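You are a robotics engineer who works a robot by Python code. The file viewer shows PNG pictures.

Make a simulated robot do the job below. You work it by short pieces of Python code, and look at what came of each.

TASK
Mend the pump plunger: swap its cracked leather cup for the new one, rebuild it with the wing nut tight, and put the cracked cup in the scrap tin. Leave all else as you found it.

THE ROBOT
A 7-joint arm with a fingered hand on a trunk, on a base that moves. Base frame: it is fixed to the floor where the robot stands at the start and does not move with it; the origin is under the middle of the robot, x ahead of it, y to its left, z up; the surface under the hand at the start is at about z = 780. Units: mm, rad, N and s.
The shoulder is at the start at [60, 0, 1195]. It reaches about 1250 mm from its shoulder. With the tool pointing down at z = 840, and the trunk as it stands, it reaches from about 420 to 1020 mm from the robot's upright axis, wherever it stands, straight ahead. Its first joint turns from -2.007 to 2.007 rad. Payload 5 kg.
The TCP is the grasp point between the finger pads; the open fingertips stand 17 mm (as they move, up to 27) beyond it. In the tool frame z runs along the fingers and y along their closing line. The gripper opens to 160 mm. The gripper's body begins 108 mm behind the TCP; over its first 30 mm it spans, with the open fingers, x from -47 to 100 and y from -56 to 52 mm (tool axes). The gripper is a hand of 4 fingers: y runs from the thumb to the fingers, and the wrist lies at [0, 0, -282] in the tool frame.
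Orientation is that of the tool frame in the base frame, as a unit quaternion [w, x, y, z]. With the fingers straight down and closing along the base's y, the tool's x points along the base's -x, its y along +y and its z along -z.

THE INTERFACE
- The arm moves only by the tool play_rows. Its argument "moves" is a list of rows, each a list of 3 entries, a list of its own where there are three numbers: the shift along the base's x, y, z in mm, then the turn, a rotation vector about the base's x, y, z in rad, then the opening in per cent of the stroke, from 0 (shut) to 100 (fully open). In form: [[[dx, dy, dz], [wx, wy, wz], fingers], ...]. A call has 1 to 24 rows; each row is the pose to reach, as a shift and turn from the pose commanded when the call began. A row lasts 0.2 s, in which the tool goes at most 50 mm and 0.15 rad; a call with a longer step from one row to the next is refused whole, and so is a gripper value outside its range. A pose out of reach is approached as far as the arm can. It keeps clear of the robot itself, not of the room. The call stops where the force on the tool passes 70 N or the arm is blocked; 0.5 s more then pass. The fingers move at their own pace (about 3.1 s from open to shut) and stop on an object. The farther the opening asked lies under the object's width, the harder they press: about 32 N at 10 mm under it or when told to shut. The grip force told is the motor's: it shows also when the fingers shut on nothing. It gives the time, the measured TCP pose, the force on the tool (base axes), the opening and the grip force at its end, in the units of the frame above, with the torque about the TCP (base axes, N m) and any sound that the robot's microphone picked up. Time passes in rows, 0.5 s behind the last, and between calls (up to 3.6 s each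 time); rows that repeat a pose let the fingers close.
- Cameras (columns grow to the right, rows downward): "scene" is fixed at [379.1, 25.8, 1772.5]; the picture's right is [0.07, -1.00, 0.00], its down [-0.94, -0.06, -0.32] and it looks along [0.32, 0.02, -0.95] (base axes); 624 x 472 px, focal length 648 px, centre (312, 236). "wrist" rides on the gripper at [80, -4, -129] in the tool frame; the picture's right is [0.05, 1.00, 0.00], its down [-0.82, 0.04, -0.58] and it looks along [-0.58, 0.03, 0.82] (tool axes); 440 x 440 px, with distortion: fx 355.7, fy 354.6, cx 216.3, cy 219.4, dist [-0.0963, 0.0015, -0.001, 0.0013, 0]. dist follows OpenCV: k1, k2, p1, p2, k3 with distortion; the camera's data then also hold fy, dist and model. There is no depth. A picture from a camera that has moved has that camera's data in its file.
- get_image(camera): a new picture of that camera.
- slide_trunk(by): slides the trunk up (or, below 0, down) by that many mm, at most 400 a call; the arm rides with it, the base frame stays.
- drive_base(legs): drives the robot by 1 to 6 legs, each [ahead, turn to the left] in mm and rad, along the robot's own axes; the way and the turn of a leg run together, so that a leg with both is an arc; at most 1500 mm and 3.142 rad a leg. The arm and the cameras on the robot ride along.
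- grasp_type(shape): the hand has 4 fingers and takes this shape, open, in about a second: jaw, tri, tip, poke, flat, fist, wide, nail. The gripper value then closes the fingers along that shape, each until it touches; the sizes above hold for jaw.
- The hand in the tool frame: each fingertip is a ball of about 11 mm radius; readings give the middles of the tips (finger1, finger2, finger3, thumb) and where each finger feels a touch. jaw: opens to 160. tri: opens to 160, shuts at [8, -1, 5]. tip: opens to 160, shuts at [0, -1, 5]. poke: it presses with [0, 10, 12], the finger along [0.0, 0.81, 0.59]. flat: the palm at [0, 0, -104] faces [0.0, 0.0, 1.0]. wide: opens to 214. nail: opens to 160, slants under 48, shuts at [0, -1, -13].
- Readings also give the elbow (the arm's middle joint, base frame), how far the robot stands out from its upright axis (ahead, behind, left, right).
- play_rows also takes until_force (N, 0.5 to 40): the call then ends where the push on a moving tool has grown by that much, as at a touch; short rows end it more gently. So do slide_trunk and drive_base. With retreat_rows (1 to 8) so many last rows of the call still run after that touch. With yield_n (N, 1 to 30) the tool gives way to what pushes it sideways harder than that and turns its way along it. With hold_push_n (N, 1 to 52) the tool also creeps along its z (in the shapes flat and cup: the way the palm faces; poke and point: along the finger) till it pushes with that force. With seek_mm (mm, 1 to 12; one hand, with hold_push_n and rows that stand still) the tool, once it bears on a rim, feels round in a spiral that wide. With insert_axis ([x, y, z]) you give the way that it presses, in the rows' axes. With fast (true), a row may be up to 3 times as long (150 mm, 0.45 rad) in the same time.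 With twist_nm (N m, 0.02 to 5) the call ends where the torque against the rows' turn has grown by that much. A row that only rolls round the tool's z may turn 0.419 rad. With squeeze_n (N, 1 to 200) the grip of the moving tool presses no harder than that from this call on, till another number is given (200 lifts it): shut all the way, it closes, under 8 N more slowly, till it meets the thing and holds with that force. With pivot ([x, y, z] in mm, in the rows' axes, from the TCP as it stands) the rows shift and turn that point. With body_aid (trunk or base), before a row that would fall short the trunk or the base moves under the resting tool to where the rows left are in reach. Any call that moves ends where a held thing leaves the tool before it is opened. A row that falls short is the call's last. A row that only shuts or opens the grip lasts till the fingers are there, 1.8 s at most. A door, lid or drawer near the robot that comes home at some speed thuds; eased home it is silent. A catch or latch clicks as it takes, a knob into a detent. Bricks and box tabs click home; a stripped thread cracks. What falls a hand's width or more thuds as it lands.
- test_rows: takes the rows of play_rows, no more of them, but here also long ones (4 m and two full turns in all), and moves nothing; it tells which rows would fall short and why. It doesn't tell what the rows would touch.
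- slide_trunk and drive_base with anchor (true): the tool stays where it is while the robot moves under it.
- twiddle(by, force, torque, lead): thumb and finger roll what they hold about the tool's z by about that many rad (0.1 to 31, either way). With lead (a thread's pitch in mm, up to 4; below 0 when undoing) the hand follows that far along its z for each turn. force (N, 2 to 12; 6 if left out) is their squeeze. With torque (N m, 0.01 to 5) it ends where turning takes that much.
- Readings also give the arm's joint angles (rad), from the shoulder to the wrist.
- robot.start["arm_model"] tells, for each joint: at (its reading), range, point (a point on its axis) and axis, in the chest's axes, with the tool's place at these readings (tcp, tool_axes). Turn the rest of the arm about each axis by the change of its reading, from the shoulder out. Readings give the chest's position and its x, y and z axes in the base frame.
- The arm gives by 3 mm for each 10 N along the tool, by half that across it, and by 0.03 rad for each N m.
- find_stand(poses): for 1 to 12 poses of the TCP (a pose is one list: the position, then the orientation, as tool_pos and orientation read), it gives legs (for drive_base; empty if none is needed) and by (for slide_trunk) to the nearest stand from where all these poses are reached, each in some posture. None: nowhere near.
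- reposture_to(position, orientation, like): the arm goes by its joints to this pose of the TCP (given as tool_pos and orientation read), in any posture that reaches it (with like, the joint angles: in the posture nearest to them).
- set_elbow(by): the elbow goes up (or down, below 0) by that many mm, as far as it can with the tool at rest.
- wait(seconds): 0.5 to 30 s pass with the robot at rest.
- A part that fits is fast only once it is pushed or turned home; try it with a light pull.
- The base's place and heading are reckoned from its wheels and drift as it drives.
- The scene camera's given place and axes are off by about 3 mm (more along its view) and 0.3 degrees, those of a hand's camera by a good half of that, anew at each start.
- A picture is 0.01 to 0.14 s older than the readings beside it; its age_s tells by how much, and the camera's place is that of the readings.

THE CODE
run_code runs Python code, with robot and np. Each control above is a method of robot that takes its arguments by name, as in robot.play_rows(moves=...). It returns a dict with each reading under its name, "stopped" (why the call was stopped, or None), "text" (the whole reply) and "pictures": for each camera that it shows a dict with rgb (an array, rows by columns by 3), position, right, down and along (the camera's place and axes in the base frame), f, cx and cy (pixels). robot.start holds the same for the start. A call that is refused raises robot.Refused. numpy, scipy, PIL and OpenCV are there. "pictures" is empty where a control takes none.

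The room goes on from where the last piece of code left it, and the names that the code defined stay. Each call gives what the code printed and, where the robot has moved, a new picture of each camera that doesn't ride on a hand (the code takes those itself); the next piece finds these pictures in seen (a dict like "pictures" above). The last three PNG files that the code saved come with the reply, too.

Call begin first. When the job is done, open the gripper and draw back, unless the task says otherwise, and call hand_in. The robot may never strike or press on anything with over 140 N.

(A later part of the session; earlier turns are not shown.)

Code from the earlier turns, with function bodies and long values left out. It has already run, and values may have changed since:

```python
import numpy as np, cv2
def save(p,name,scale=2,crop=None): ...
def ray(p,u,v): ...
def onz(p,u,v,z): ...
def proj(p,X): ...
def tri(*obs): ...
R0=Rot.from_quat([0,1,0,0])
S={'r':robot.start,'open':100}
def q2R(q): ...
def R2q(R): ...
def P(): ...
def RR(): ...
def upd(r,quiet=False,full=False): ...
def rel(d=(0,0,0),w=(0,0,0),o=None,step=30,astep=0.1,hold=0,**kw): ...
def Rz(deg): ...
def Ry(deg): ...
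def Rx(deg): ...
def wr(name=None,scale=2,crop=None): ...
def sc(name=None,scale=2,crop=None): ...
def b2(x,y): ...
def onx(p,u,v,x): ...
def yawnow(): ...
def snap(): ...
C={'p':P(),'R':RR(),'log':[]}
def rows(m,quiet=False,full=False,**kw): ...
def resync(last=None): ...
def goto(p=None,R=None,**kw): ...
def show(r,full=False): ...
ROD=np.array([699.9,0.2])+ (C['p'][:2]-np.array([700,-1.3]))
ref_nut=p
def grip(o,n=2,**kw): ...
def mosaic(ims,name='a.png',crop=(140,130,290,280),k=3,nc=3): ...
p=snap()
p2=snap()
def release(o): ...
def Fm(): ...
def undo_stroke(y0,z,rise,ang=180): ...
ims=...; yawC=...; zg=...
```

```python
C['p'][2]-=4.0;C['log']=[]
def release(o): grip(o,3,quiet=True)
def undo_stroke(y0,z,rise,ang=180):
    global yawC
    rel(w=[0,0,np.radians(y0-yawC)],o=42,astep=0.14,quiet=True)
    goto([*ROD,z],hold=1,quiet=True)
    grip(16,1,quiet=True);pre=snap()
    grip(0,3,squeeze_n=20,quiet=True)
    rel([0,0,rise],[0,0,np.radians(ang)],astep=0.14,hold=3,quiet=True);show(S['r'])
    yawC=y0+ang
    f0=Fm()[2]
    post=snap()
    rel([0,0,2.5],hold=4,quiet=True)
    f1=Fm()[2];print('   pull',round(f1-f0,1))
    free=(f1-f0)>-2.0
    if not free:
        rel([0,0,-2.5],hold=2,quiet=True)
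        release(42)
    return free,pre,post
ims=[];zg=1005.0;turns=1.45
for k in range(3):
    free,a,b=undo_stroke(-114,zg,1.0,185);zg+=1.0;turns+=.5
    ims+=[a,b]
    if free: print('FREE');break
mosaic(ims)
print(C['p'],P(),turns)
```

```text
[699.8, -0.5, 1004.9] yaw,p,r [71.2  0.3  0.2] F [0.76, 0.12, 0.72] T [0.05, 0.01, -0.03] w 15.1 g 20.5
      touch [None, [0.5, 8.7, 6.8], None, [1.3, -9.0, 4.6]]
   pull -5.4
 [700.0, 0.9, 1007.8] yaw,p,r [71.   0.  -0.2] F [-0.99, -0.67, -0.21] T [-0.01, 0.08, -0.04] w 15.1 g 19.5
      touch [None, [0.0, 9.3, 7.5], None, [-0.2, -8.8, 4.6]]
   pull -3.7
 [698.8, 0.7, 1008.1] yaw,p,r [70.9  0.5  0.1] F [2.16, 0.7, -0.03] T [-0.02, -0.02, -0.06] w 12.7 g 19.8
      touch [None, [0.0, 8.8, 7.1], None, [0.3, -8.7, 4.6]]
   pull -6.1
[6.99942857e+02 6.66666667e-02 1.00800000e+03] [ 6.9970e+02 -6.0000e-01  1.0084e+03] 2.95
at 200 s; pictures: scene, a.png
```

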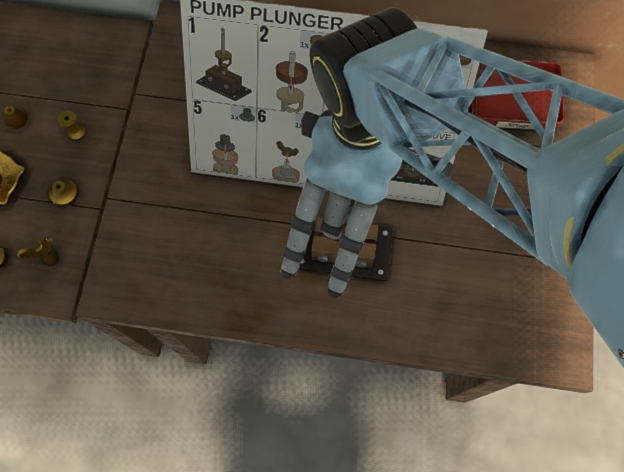

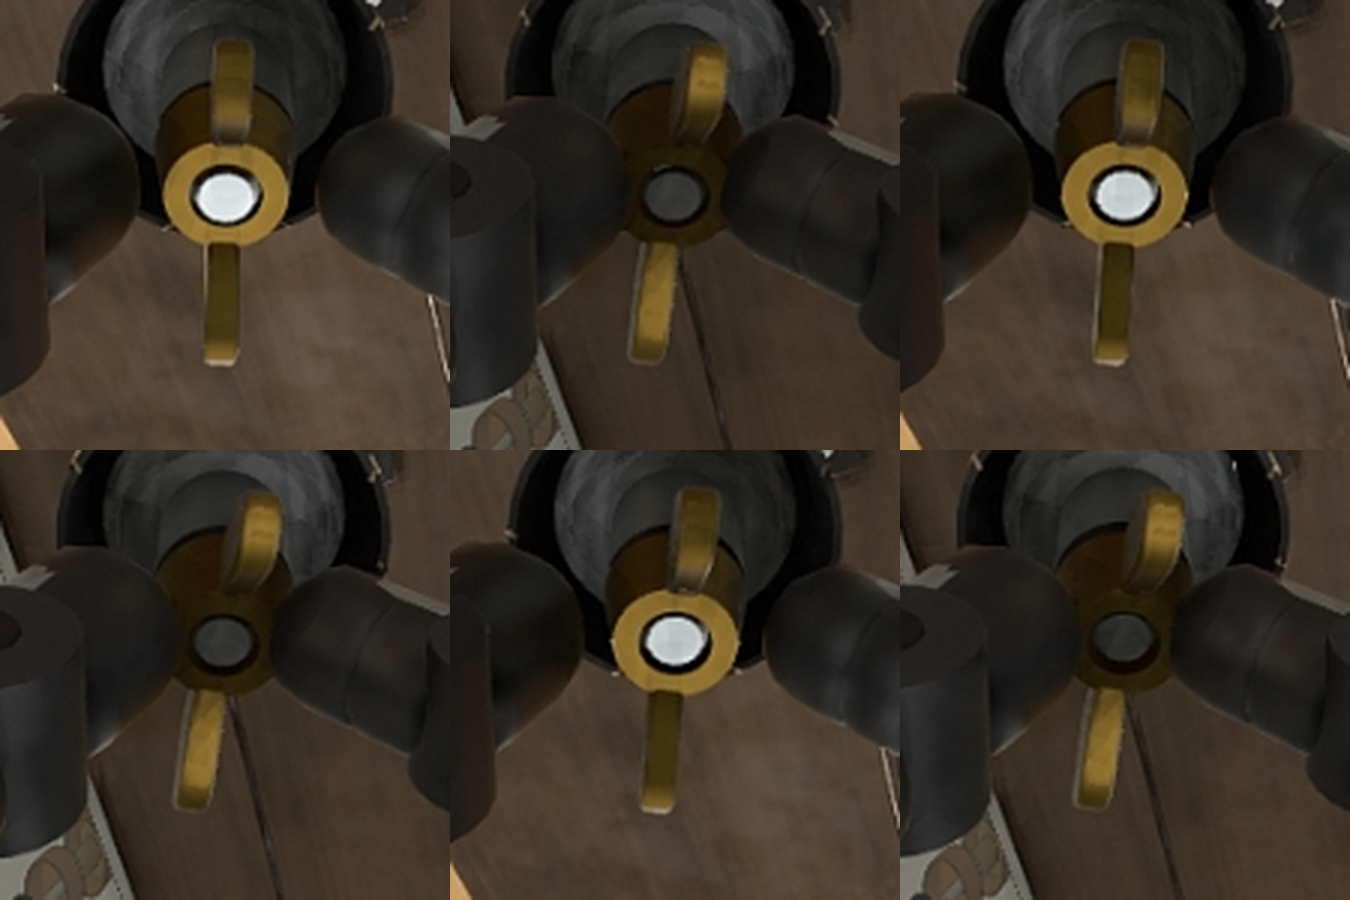

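```python
ims=[];zg=1006.5
for k in range(4):
    free,a,b=undo_stroke(-115,zg,0.75,185);zg+=0.75;turns+=.5
    ims+=[a,b]
    if free: print('FREE');break
mosaic(ims,nc=4,k=2.4)
print(C['p'],P(),turns)
```

```text
[700.3, -0.3, 1006.6] yaw,p,r [70.   0.2  0. ] F [3.64, -0.09, 0.13] T [0.01, -0.01, -0.05] w 15.1 g 20.2
      touch [None, [0.5, 8.7, 6.8], None, [0.3, -8.7, 5.0]]
   pull -5.8
 [699.0, -1.1, 1007.5] yaw,p,r [69.6  0.3  0.2] F [0.88, 0.16, 0.62] T [0.03, 0.01, -0.02] w 14.6 g 20.2
      touch [None, [1.0, 9.9, 6.8], None, [0.3, -8.3, 5.3]]
   pull -5.2
 [699.8, 0.5, 1008.8] yaw,p,r [69.9 -0.  -0.3] F [0.2, -0.09, -0.17] T [-0.03, -0.02, 0.01] w 14.3 g 20.4
      touch [None, [0.7, 8.9, 6.5], None, [1.2, -9.7, 5.2]]
   pull -0.3
FREE
[6.99942857e+02 6.66666667e-02 1.01125000e+03] [7.0010e+02 7.0000e-01 1.0123e+03] 4.45
at 254 s; pictures: scene, a.png
```

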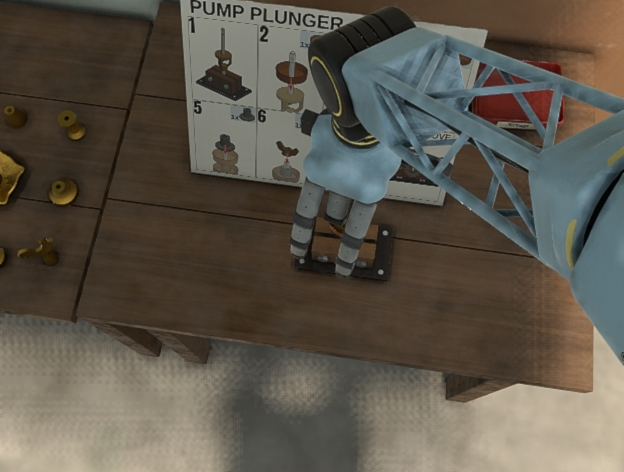

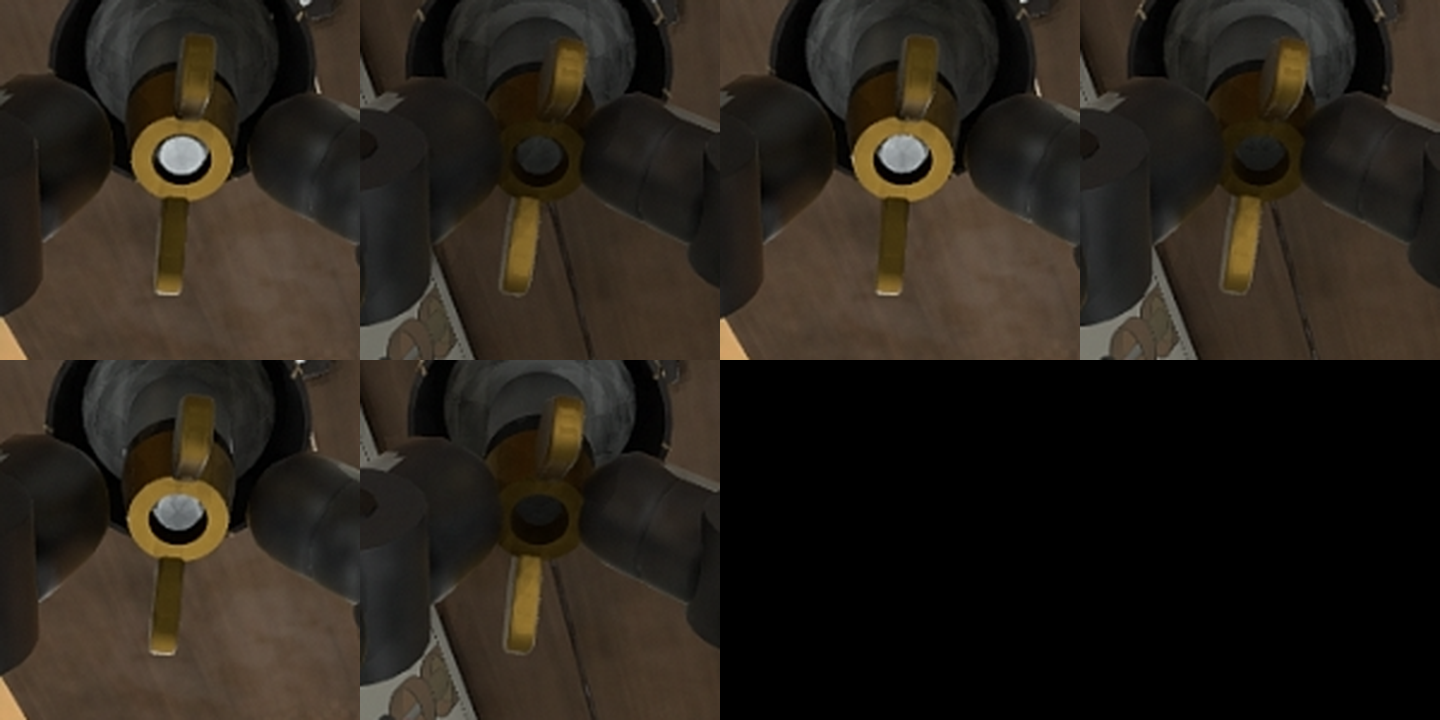

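```python
ims=[snap()]
rel([0,0,4],step=2,hold=2);ims.append(snap())
if abs(Fm()[2])<3:
    rel([0,0,8],step=2,hold=2);ims.append(snap())
    rel([0,0,25],step=6,hold=2);ims.append(snap())
mosaic(ims,nc=2,k=4,crop=(140,110,290,260))
```

```text
[699.1, 0.6, 1015.4] yaw,p,r [69.9 -0.  -0.3] F [-0.34, -0.5, -0.57] T [0.02, -0.01, 0.02] w 14.2 g 19.9
      touch [None, [0.3, 9.1, 6.0], None, [0.7, -9.0, 4.6]]
 [698.7, -0.6, 1023.1] yaw,p,r [69.9 -0.  -0.3] F [-0.37, 0.04, -0.17] T [0.0, -0.02, -0.01] w 14.2 g 20.0
      touch [None, [-1.0, 8.7, 6.2], None, [0.5, -9.5, 4.8]]
 [700.1, 2.0, 1049.5] yaw,p,r [69.9 -0.  -0.3] F [0.04, 0.14, -0.55] T [-0.01, 0.01, -0.01] w 14.2 g 20.0
      touch [None, [-0.4, 8.7, 7.0], None, [1.0, -9.0, 4.1]]
at 258 s; pictures: scene, a.png
```

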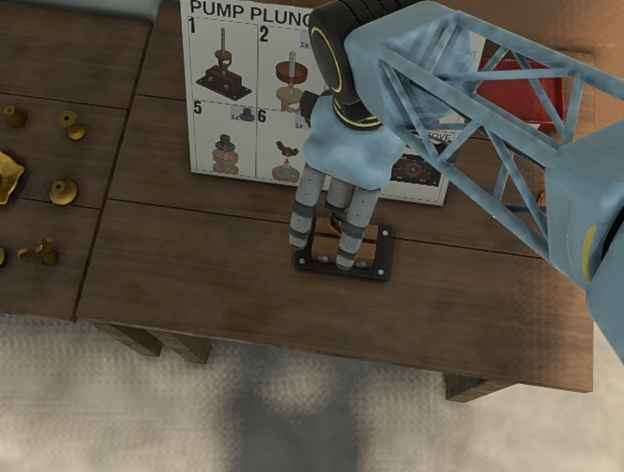

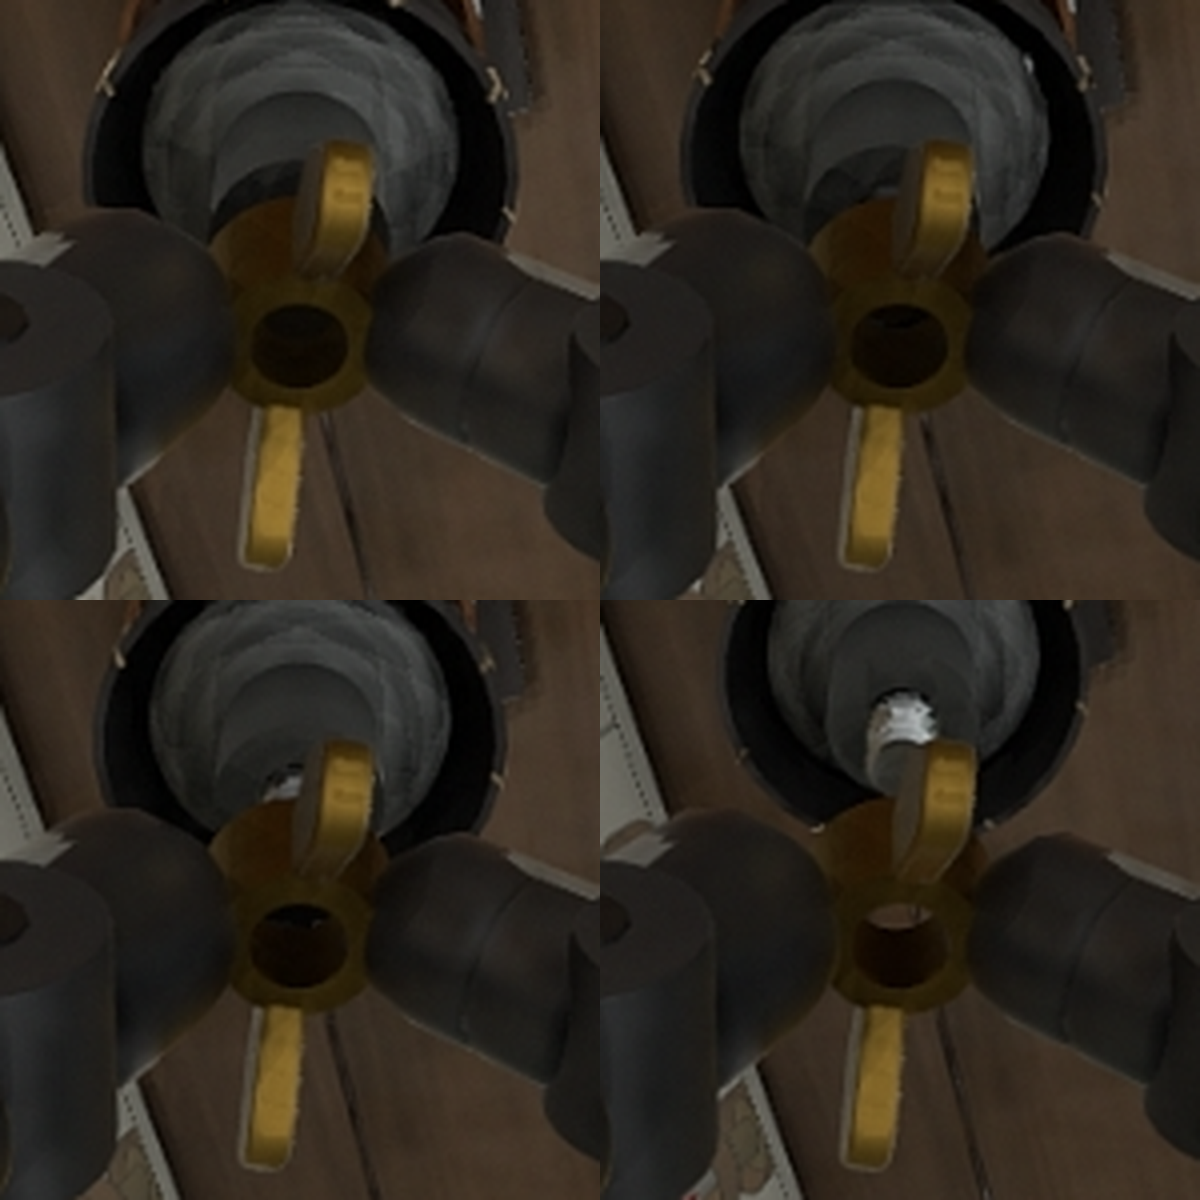

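```python
ref_off=ims[-1]
goto([*ROD,1070],quiet=True)
goto([650,200,1070],R0,hold=1)
goto([650,200,860],hold=2)
p=snap();save(p,'a.png',2)
goto([650,200,808],step=10,hold=3)
def touch_down(maxd,step=1.0,thr=2.0):
    f0=Fm()[2]
    for i in range(int(maxd/step)):
        rel([0,0,-step],hold=3,quiet=True)
        f=Fm()
        print('   z',round(C['p'][2],1),P()[2],np.round(f,1))
        if f[2]-f0>thr: return True
    return False
touch_down(16)
show(S['r']);print(S['r']['fingertips'])
p=snap();save(p,'b.png',4,(110,90,330,310))
```

```text
[648.5, 200.0, 1070.4] yaw,p,r [0.  0.  0.1] F [0.4, 0.7, -0.8] T [0.02, -0.03, 0.0] w 14.3 g 20.1
      touch [None, [-0.2, 9.3, 7.3], None, [0.4, -9.3, 5.1]]
 [649.9, 200.7, 860.4] yaw,p,r [0.1 0.1 0.1] F [0.31, 0.21, -1.28] T [0.01, 0.02, -0.03] w 14.3 g 20.7
      touch [None, [-0.1, 9.8, 7.1], None, [1.3, -9.2, 5.0]]
 [650.2, 200.2, 808.0] yaw,p,r [0.1 0.  0.1] F [-0.22, -0.13, -0.47] T [0.02, -0.05, 0.03] w 14.3 g 20.0
      touch [None, [0.2, 8.7, 6.5], None, [0.4, -8.8, 5.8]]
   z 807.0 805.3 [ 0.2  0.2 -0.8]
   z 806.0 805.3 [-0.2  0.3 -0.6]
   z 805.0 805.9 [ 0.   0.1 -0.8]
   z 804.0 803.5 [-0.1 -0.2 -0.7]
   z 803.0 803.0 [ 0.2  0.4 -0.8]
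   z 802.0 801.7 [ 0.4 -0.2 -0.6]
   z 801.0 800.8 [-0.  -0.3 -0.6]
   z 800.0 800.9 [ 0.2  0.5 -0.8]
   z 799.0 800.0 [-0.   0.1 -0.6]
   z 798.0 799.6 [ 0.  -0.  -0.2]
   z 797.0 798.4 [-0.6 -0.7  2.6]
 [649.3, 200.2, 798.4] yaw,p,r [ 0.1  0.  -0. ] F [-0.59, -0.72, 2.59] T [-0.06, 0.01, -0.01] w 14.2 g 19.5
      touch [None, [0.2, 10.4, 6.8], None, [0.0, -10.8, 6.7]]
[[29.5, 93.9, 4.3], [-0.2, 16.8, 6.0], [-30.5, 93.3, 3.8], [0.2, -19.1, 3.0]]
at 276 s; pictures: scene, a.png, b.png
```

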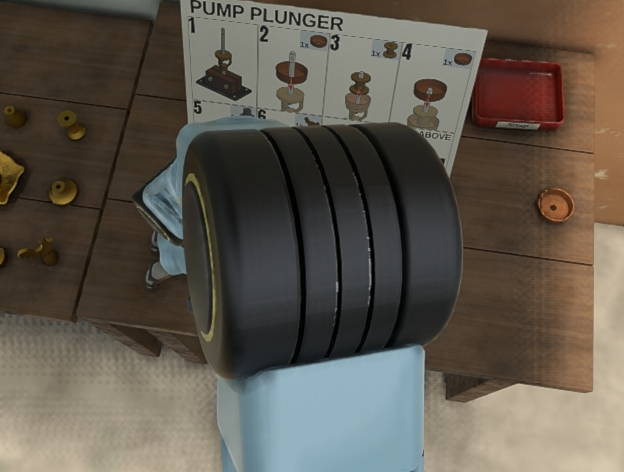

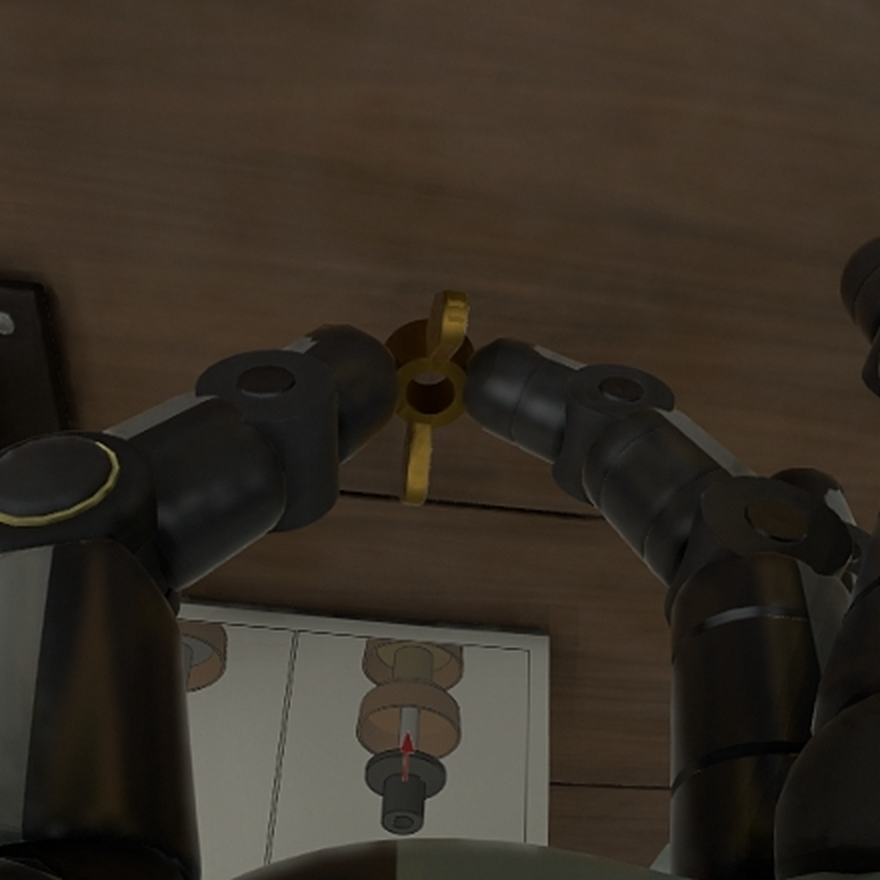

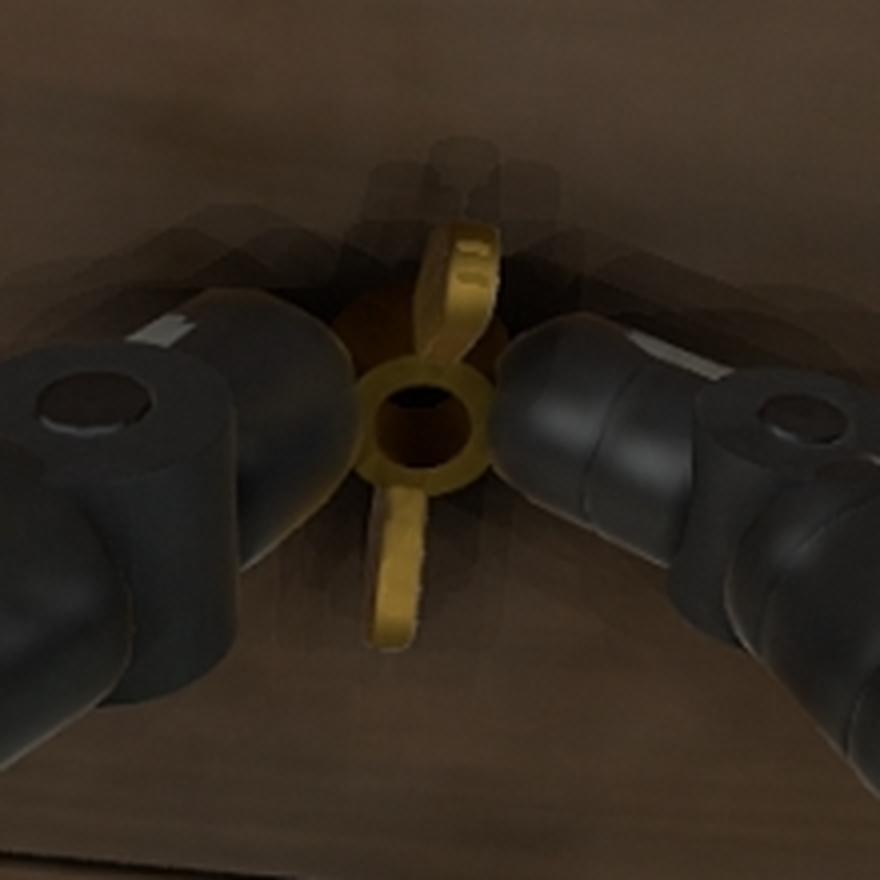

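```python
rel([0,0,1.0],hold=2)
ims=[snap()]
grip(0,3,squeeze_n=3);ims.append(snap())
grip(15,3);ims.append(snap())
grip(24,3);ims.append(snap())
rel([0,0,30],step=8,hold=2);ims.append(snap())
mosaic(ims)
NUT=np.array([650,200.])
```

```text
[649.4, 200.3, 798.5] yaw,p,r [0.1 0.  0.1] F [-0.32, 0.07, 0.88] T [-0.05, -0.03, 0.02] w 14.2 g 20.5
      touch [None, [-0.6, 9.5, 7.0], None, [-0.6, -10.4, 6.7]]
 [649.4, 200.4, 798.9] yaw,p,r [0.1 0.  0.1] F [-0.05, 0.02, 1.41] T [-0.03, -0.03, 0.0] w 14.2 g 3.5
      touch [None, [0.0, 10.6, 9.0], None, [1.0, -13.0, 9.3]]
 [649.4, 200.1, 798.8] yaw,p,r [ 0.1  0.  -0. ] F [-0.05, 0.02, 1.58] T [-0.03, 0.04, -0.01] w 23.5 g 0.1
      touch [None, None, None, [-0.1, -28.1, 18.3]]
 [649.4, 200.1, 798.6] yaw,p,r [ 0.1  0.  -0. ] F [-0.1, 0.06, 1.62] T [-0.02, 0.0, 0.01] w 37.8 g 0.0
      touch [None, None, None, [-1.2, -35.8, 19.1]]
 [649.5, 199.9, 827.5] yaw,p,r [0.1 0.  0.1] F [0.43, -0.27, 0.21] T [-0.01, 0.01, 0.01] w 38.2 g 0.0
at 283 s; pictures: scene, a.png
```

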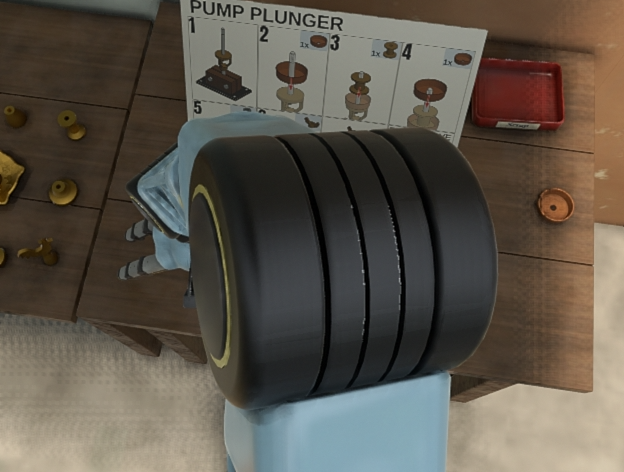

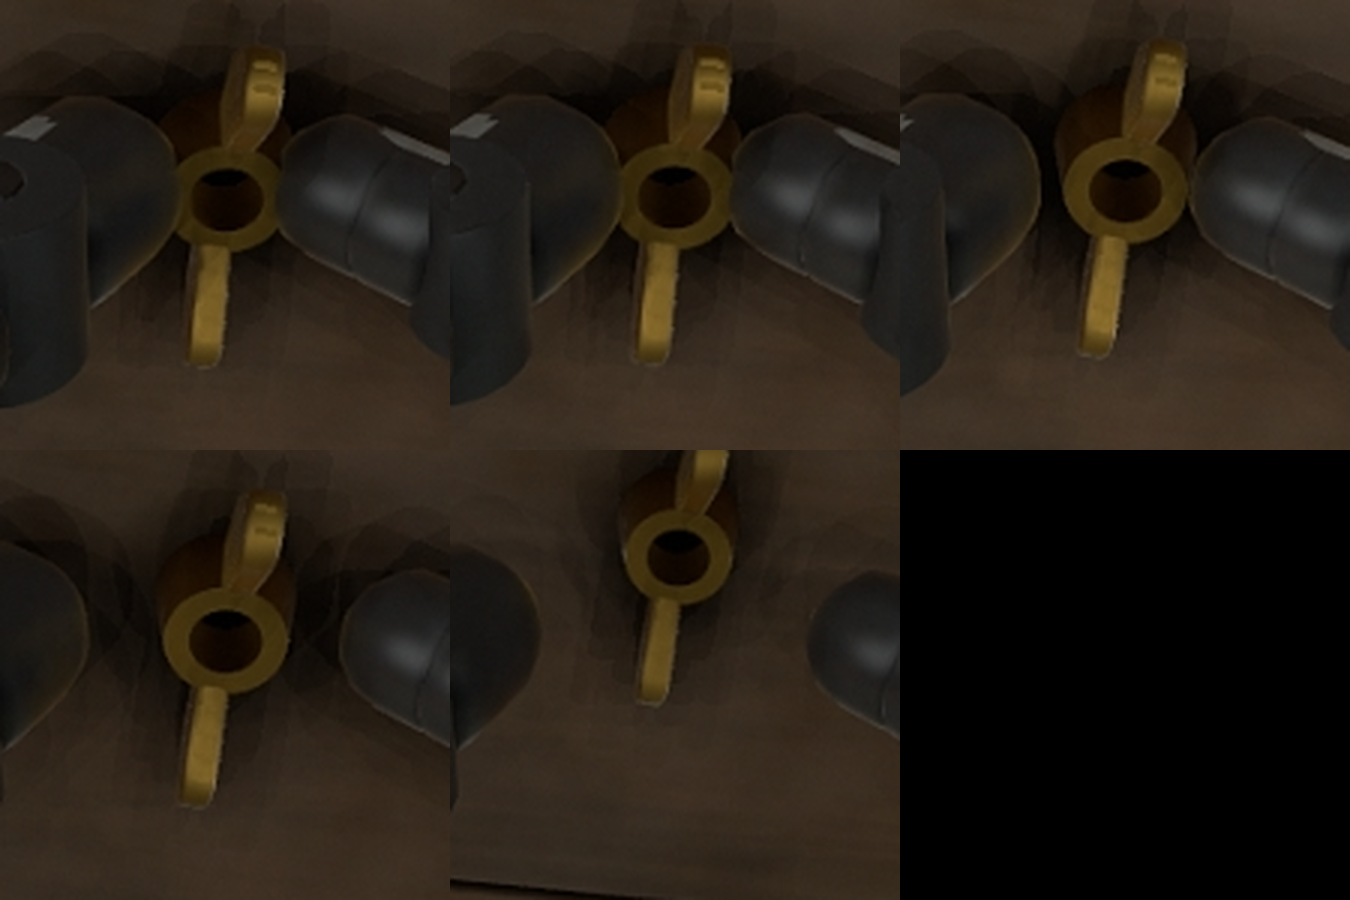

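```python
goto([650,200,1060],quiet=True)
goto([*ROD,1060],R0,o=17,hold=1)
goto([*ROD,1020],step=10,hold=2)
ims=[snap()]
goto([*ROD,996],step=5,hold=3)
ims.append(snap())
touch_down(9,thr=1.0)
show(S['r']);print(S['r']['fingertips'])
ims.append(snap())
mosaic(ims,nc=2,k=4,crop=(140,110,290,260))
```

```text
[699.1, -0.1, 1059.7] yaw,p,r [0.1 0.1 0.2] F [1.1, 0.2, 0.0] T [0.01, 0.02, 0.0] w 28.7 g 0.0
 [699.4, 0.3, 1020.4] yaw,p,r [0.1 0.  0.1] F [0.38, 0.22, -0.25] T [-0.01, 0.03, 0.04] w 28.7 g 0.0
 [699.8, -0.2, 995.1] yaw,p,r [0.1 0.  0.1] F [0.2, 0.26, 0.08] T [-0.03, -0.04, 0.02] w 28.7 g 0.0
   z 995.0 995.6 [ 0.3 -0.1 -0.1]
   z 994.0 993.1 [-0.1  0.4 -0.1]
   z 993.0 993.1 [ 0.1 -0.2 -0.4]
   z 992.0 993.5 [ 0.1  0.  -0.2]
   z 991.0 991.6 [-0.2  0.1  0.1]
   z 990.0 989.3 [-0.2 -0.1 -0. ]
   z 989.0 987.7 [ 0.1 -0.2 -0.1]
   z 988.0 987.5 [ 0.2  0.3 -0.1]
   z 987.0 986.4 [-0.  -0.5  0.7]
 [700.3, -0.1, 986.4] yaw,p,r [0.1 0.  0.1] F [-0.01, -0.52, 0.68] T [-0.01, 0.0, 0.01] w 28.6 g 0.1
      touch [None, [0.8, 23.5, 16.9], None, None]
[[30.7, 124.3, -15.1], [0.4, 23.8, 5.5], [-29.4, 124.9, -15.3], [-0.3, -26.0, 4.4]]
at 298 s; pictures: scene, a.png
```

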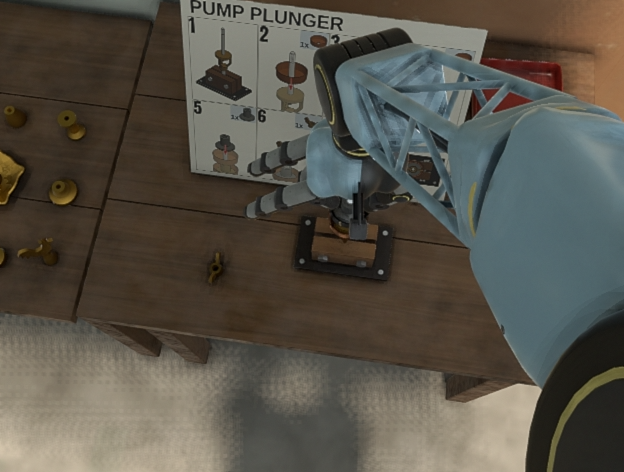

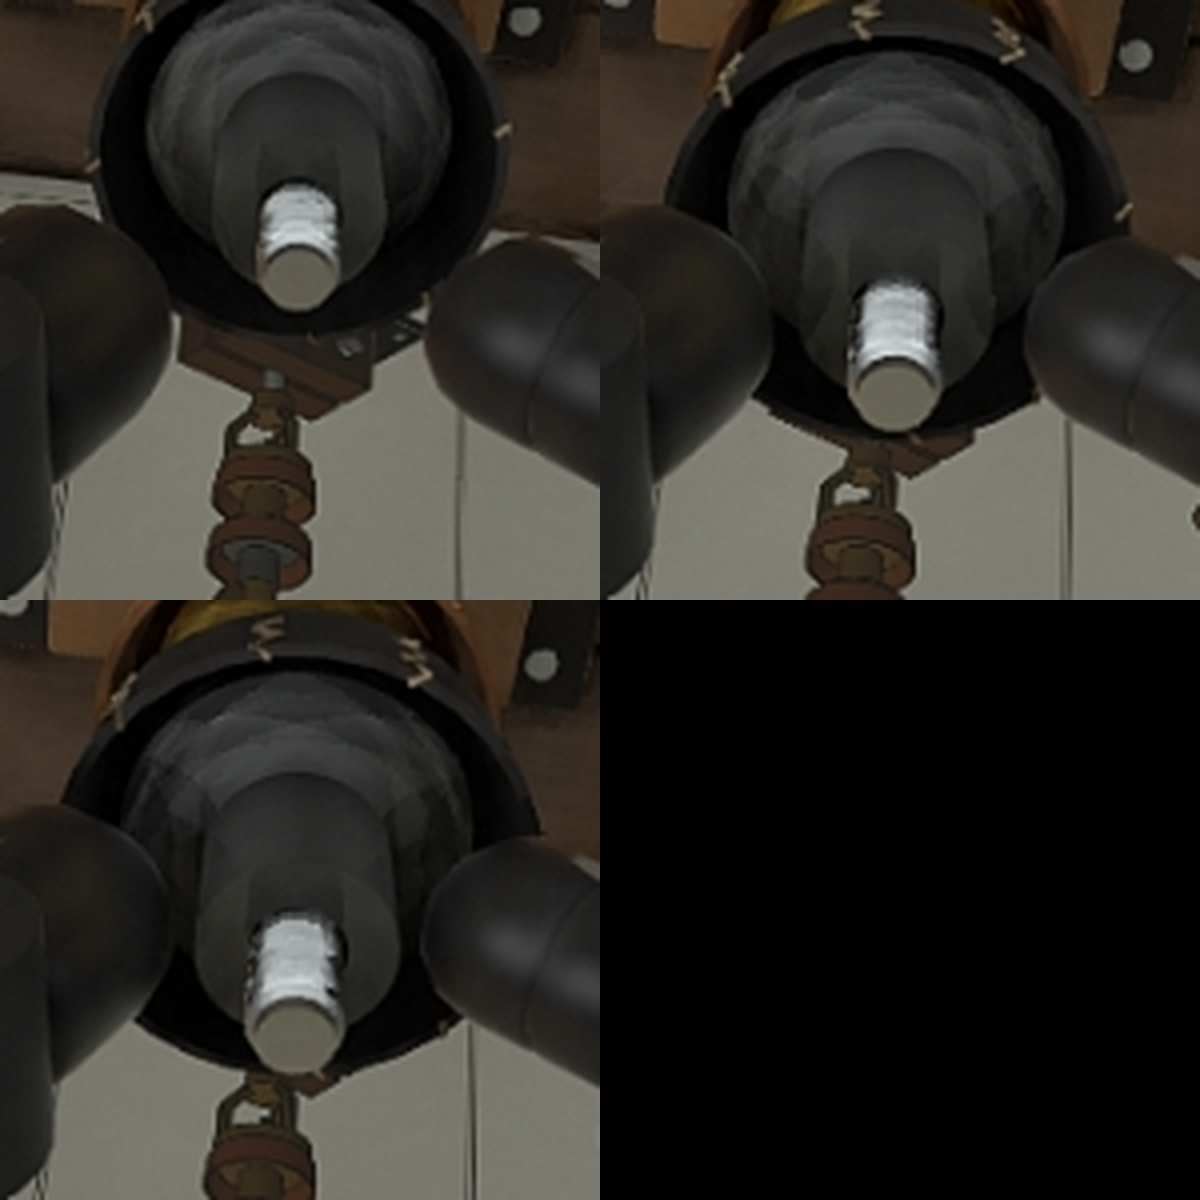

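```python
rel([0,0,1.0],hold=1,quiet=True)
grip(0,3,squeeze_n=18)
ims=[snap()]
for d in [3,7,15,15,15]:
    rel([0,0,d],step=2.5,hold=3)
    ims.append(snap())
    if np.linalg.norm(Fm())>6: break
mosaic(ims,crop=(140,110,290,260))
ref_fol=ims
```

```text
[700.4, -0.8, 988.1] yaw,p,r [ 0.   0.1 -0.2] F [-0.69, -1.5, -0.36] T [-0.28, 0.03, 0.04] w 21.6 g 17.6
      touch [None, [-0.8, 10.3, 4.3], None, [1.4, -26.8, 17.3]]
 [700.2, -0.3, 991.1] yaw,p,r [ 0.1 -0.1 -0.2] F [-0.38, 0.06, -0.46] T [-0.19, -0.04, 0.02] w 20.8 g 18.2
      touch [None, [-1.1, 10.6, 5.6], None, [1.3, -26.2, 17.9]]
 [699.7, 1.0, 997.5] yaw,p,r [0.1 0.  0.1] F [0.4, -0.08, -0.86] T [-0.03, 0.02, 0.02] w 20.6 g 17.9
      touch [None, [-1.1, 9.6, 4.8], None, [0.9, -14.3, 5.3]]
 [700.0, -0.1, 1013.8] yaw,p,r [0.1 0.  0.1] F [-0.1, 0.11, -1.15] T [0.01, -0.02, 0.0] w 20.6 g 17.9
      touch [None, [-0.9, 10.5, 4.5], None, [0.8, -12.4, 3.4]]
 [699.8, 0.3, 1029.2] yaw,p,r [0.1 0.  0.1] F [0.08, -0.1, -0.93] T [0.02, 0.02, -0.01] w 20.2 g 18.4
      touch [None, [-0.6, 10.3, 5.4], None, [0.3, -11.9, 3.4]]
 [699.5, 0.7, 1042.0] yaw,p,r [0.1 0.  0.1] F [-0.19, 0.15, -0.99] T [0.01, 0.02, 0.04] w 20.1 g 17.8
      touch [None, [-1.1, 9.7, 4.7], None, [1.1, -11.9, 3.0]]
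at 314 s; pictures: scene, a.png
```

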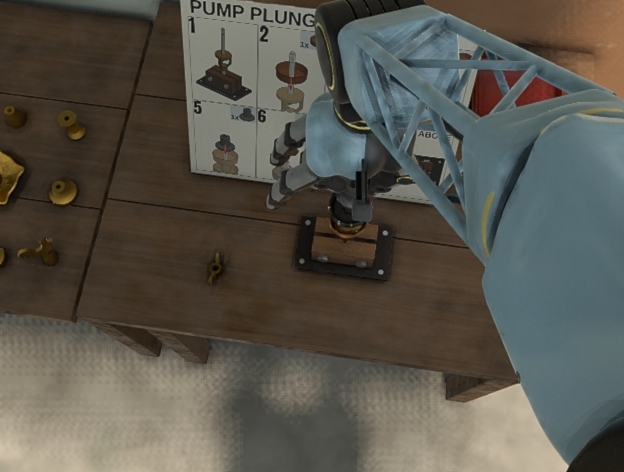

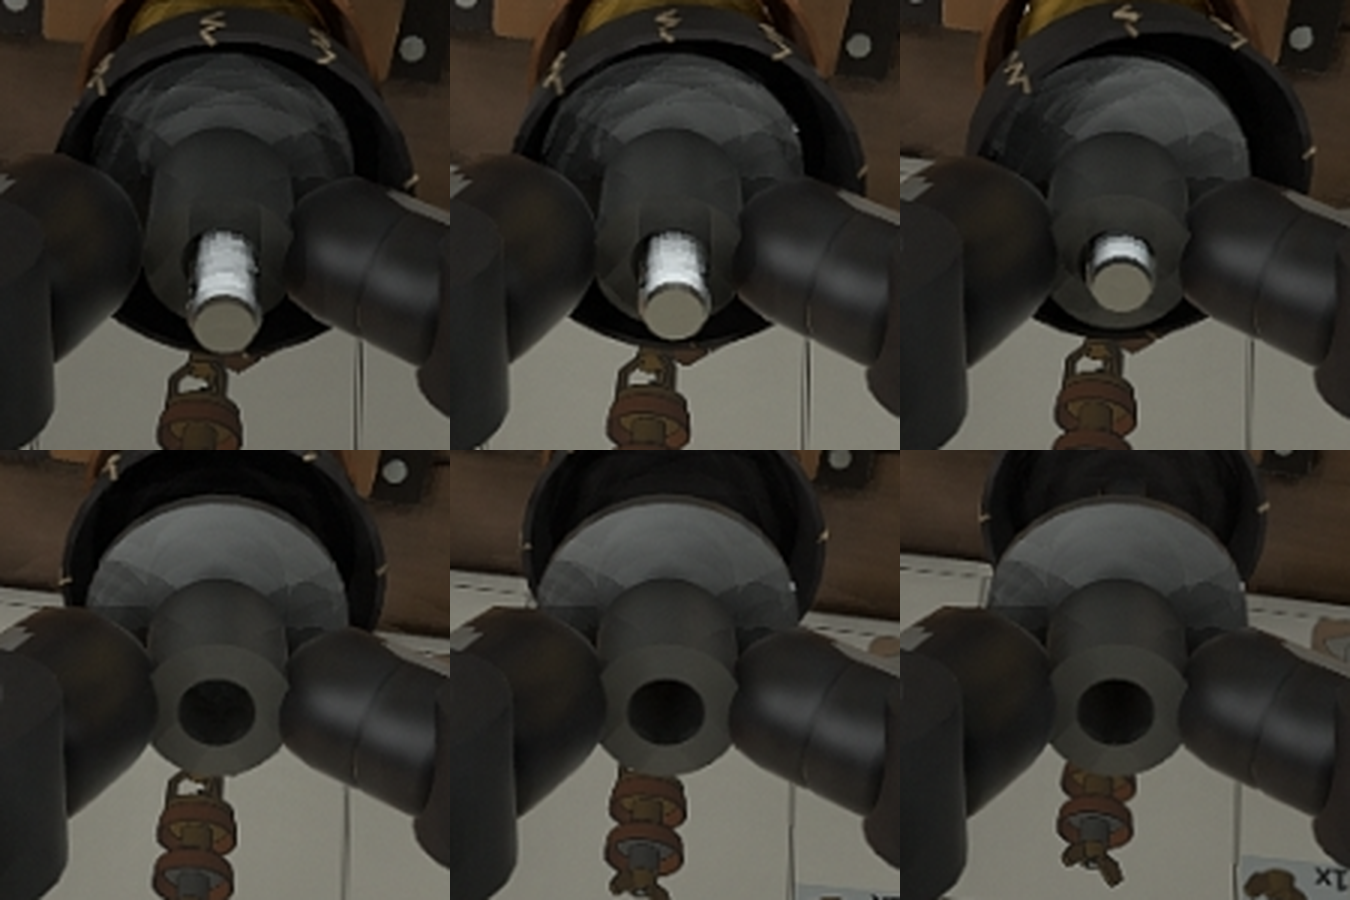

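```python
rel([0,0,25],step=6,hold=2)
p=snap();save(p,'a.png',4,(110,60,330,280))
FOL=np.array([640,-230.])
goto([*FOL,1068],step=20,hold=1,quiet=True)
goto([*FOL,850],step=20,hold=1,quiet=True)
goto([*FOL,820],step=8,hold=3)
touch_down(14,thr=1.5)
show(S['r'])
p=snap();save(p,'b.png',4,(110,60,330,280))
```

```text
[698.3, 0.7, 1068.4] yaw,p,r [0.1 0.  0.1] F [0.13, -0.15, -0.89] T [0.02, -0.02, 0.04] w 20.2 g 17.8
      touch [None, [-1.2, 9.4, 5.5], None, [1.1, -11.8, 2.5]]
 [640.0, -230.2, 821.7] yaw,p,r [0.1 0.  0.1] F [0.34, -0.06, -1.06] T [0.02, -0.01, 0.01] w 20.2 g 18.0
      touch [None, [-1.0, 9.5, 4.1], None, [0.6, -12.5, 3.3]]
   z 819.0 819.3 [-0.3 -0.1 -0.4]
   z 818.0 818.5 [ 0.1  0.  -1.3]
   z 817.0 817.4 [-0.1  0.1 -1.1]
   z 816.0 816.9 [ 0.2 -0.1 -1.2]
   z 815.0 814.5 [ 0.  -0.1 -1. ]
   z 814.0 813.9 [-0.2 -0.6 -1.4]
   z 813.0 813.7 [-0.4 -0.4 -1.1]
   z 812.0 812.8 [ 0.3 -0.1 -0.8]
   z 811.0 813.1 [ 0.1 -0.4 -0.4]
   z 810.0 812.2 [-0.3  0.6  1.6]
 [639.3, -229.5, 812.2] yaw,p,r [0.1 0.  0.1] F [-0.3, 0.63, 1.59] T [-0.03, 0.02, 0.03] w 19.9 g 18.5
      touch [None, [-1.5, 9.8, 4.9], None, [0.6, -13.2, 2.5]]
at 332 s; pictures: scene, a.png, b.png
```

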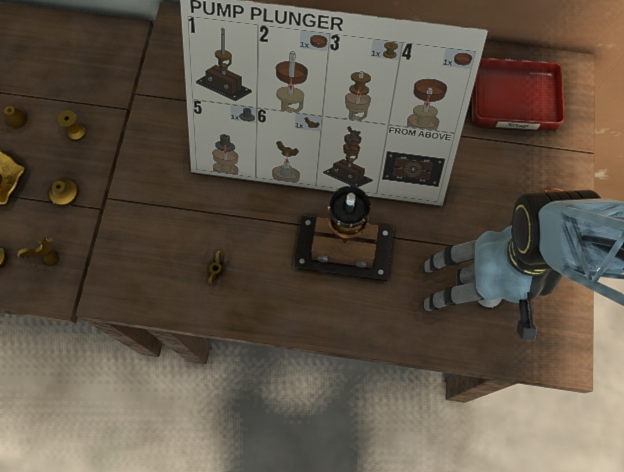

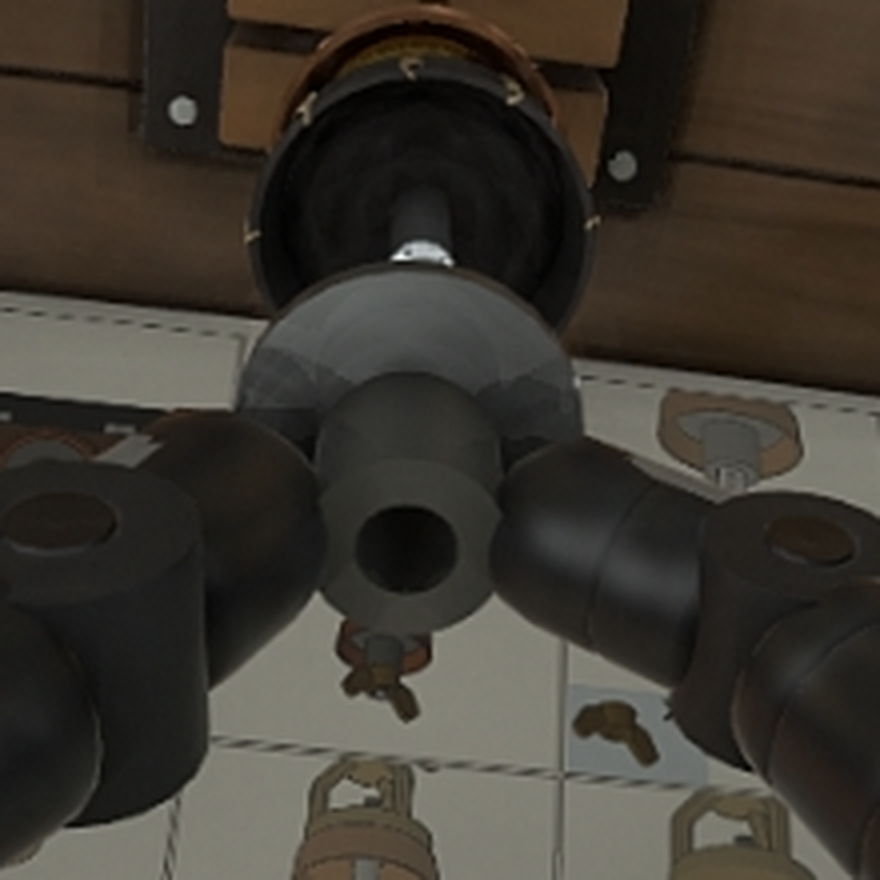

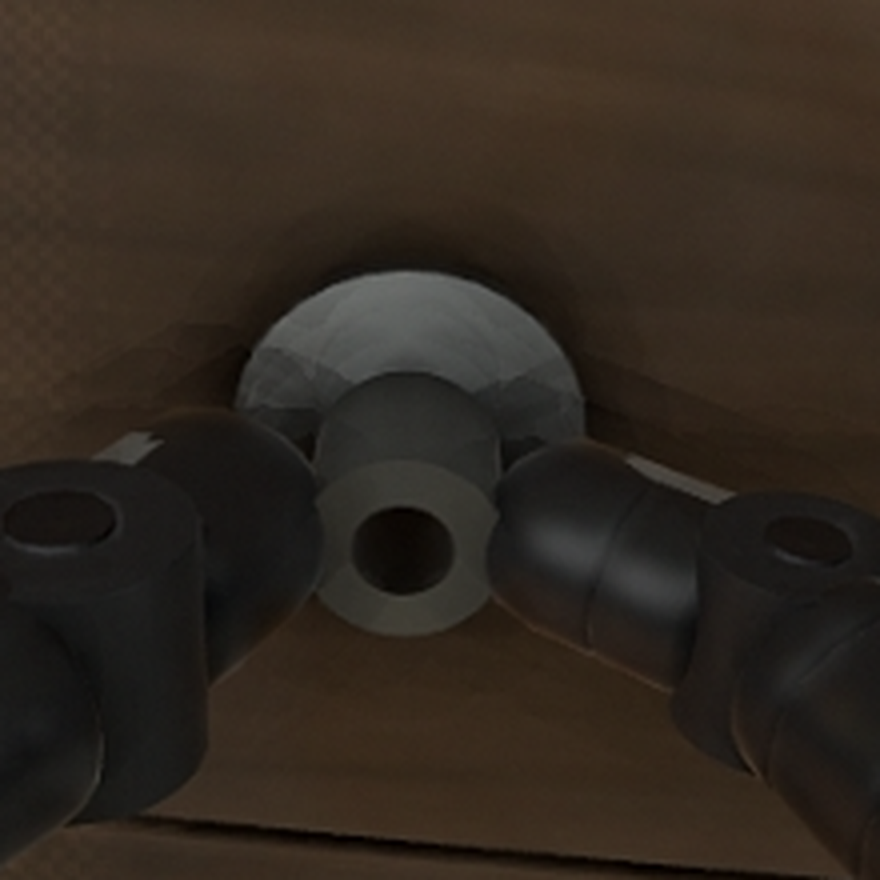

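```python
rel([0,0,0.8],hold=1,quiet=True)
grip(0,2,squeeze_n=3,quiet=True);grip(24,3)
ref_fol_tab=snap();zf=C['p'][2]
rel([0,0,30],step=8,hold=1,quiet=True)
ims=[ref_fol_tab,snap()]
goto([*FOL,1060],quiet=True)
goto([*ROD,1060],o=47,hold=2)
ims.append(snap())
goto([*ROD,1000],step=10,hold=2);ims.append(snap())
goto([*ROD,967],step=6,hold=3);ims.append(snap())
mosaic(ims,crop=(100,80,330,310),k=2)
print(S['r']['fingertips'])
```

```text
[640.1, -230.9, 810.8] yaw,p,r [0.1 0.  0.1] F [-0.19, 0.1, 0.15] T [-0.01, -0.01, -0.02] w 37.4 g 0.0
 [700.0, 0.1, 1059.8] yaw,p,r [0.1 0.  0.1] F [0.13, -0.16, -0.2] T [0.0, -0.01, -0.01] w 74.3 g 0.1
 [700.0, -0.6, 999.1] yaw,p,r [0.1 0.  0.1] F [0.1, -0.23, -0.16] T [-0.02, -0.04, -0.01] w 74.3 g 0.1
 [698.6, 0.0, 967.5] yaw,p,r [0.1 0.1 0.1] F [-0.01, -0.02, 0.01] T [-0.02, 0.02, 0.01] w 74.3 g 0.0
[[30.3, 124.7, -15.1], [0.2, 47.8, 7.8], [-30.1, 124.0, -14.8], [-0.2, -50.5, 4.3]]
at 345 s; pictures: scene, a.png
```

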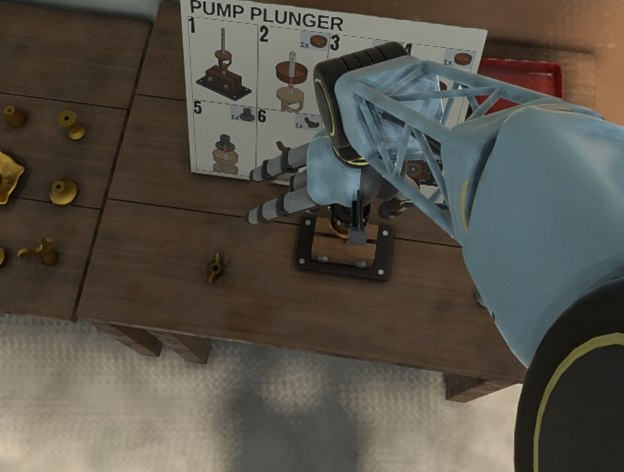

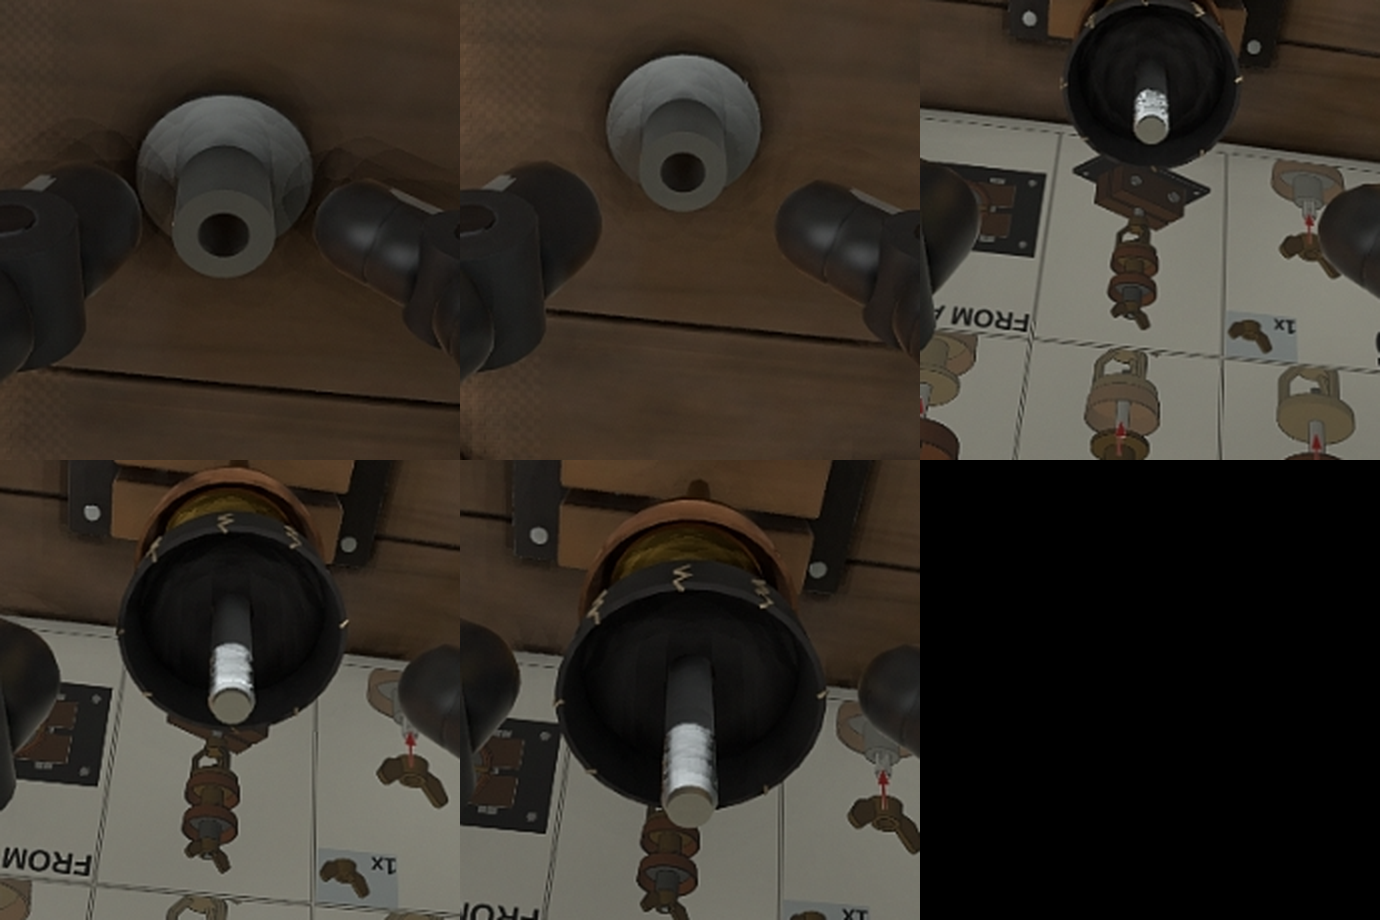

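```python
ref_cup_open=ims[-1]
grip(39,1,quiet=True)
grip(0,3,squeeze_n=10)
ims=[snap()]
for d in [4,12,16,16,22]:
    rel([0,0,d],step=3,hold=3)
    ims.append(snap())
    if np.linalg.norm(Fm())>5: break
mosaic(ims,crop=(100,80,330,310),k=2)
ref_cup=ims
```

```text
[698.6, 0.1, 967.5] yaw,p,r [0.1 0.  0.1] F [0.1, 0.12, -0.06] T [-0.02, 0.02, 0.01] w 51.0 g 10.5
      touch [None, [0.8, 26.8, 5.3], None, [0.0, -27.9, 3.9]]
 [698.7, -1.1, 970.9] yaw,p,r [0.1 0.  0.1] F [0.14, 0.25, -0.07] T [0.01, -0.02, 0.03] w 51.0 g 10.6
      touch [None, [-0.1, 27.0, 4.3], None, [0.1, -27.6, 3.5]]
 [697.9, -0.5, 982.7] yaw,p,r [0.1 0.  0.1] F [0.02, 0.02, -0.03] T [-0.03, -0.02, 0.01] w 50.6 g 10.4
      touch [None, [0.6, 26.7, 5.2], None, [0.6, -28.4, 3.2]]
 [699.3, -0.5, 1000.9] yaw,p,r [0.1 0.  0.1] F [-0.16, 0.2, 0.03] T [-0.01, 0.0, 0.0] w 50.6 g 10.5
      touch [None, [-0.5, 26.9, 4.6], None, [0.2, -28.3, 3.3]]
 [700.2, 1.4, 1014.0] yaw,p,r [0.1 0.  0.1] F [-0.39, -0.23, 0.15] T [0.02, -0.01, -0.04] w 50.6 g 10.3
      touch [None, [-0.8, 27.2, 4.9], None, [0.0, -28.5, 2.4]]
 [700.2, -0.2, 1037.2] yaw,p,r [0.1 0.  0.1] F [0.39, 0.26, 0.2] T [0.01, 0.04, 0.01] w 50.6 g 9.2
      touch [None, [-0.7, 27.2, 5.0], None, [0.5, -27.7, 2.8]]
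at 357 s; pictures: scene, a.png
```

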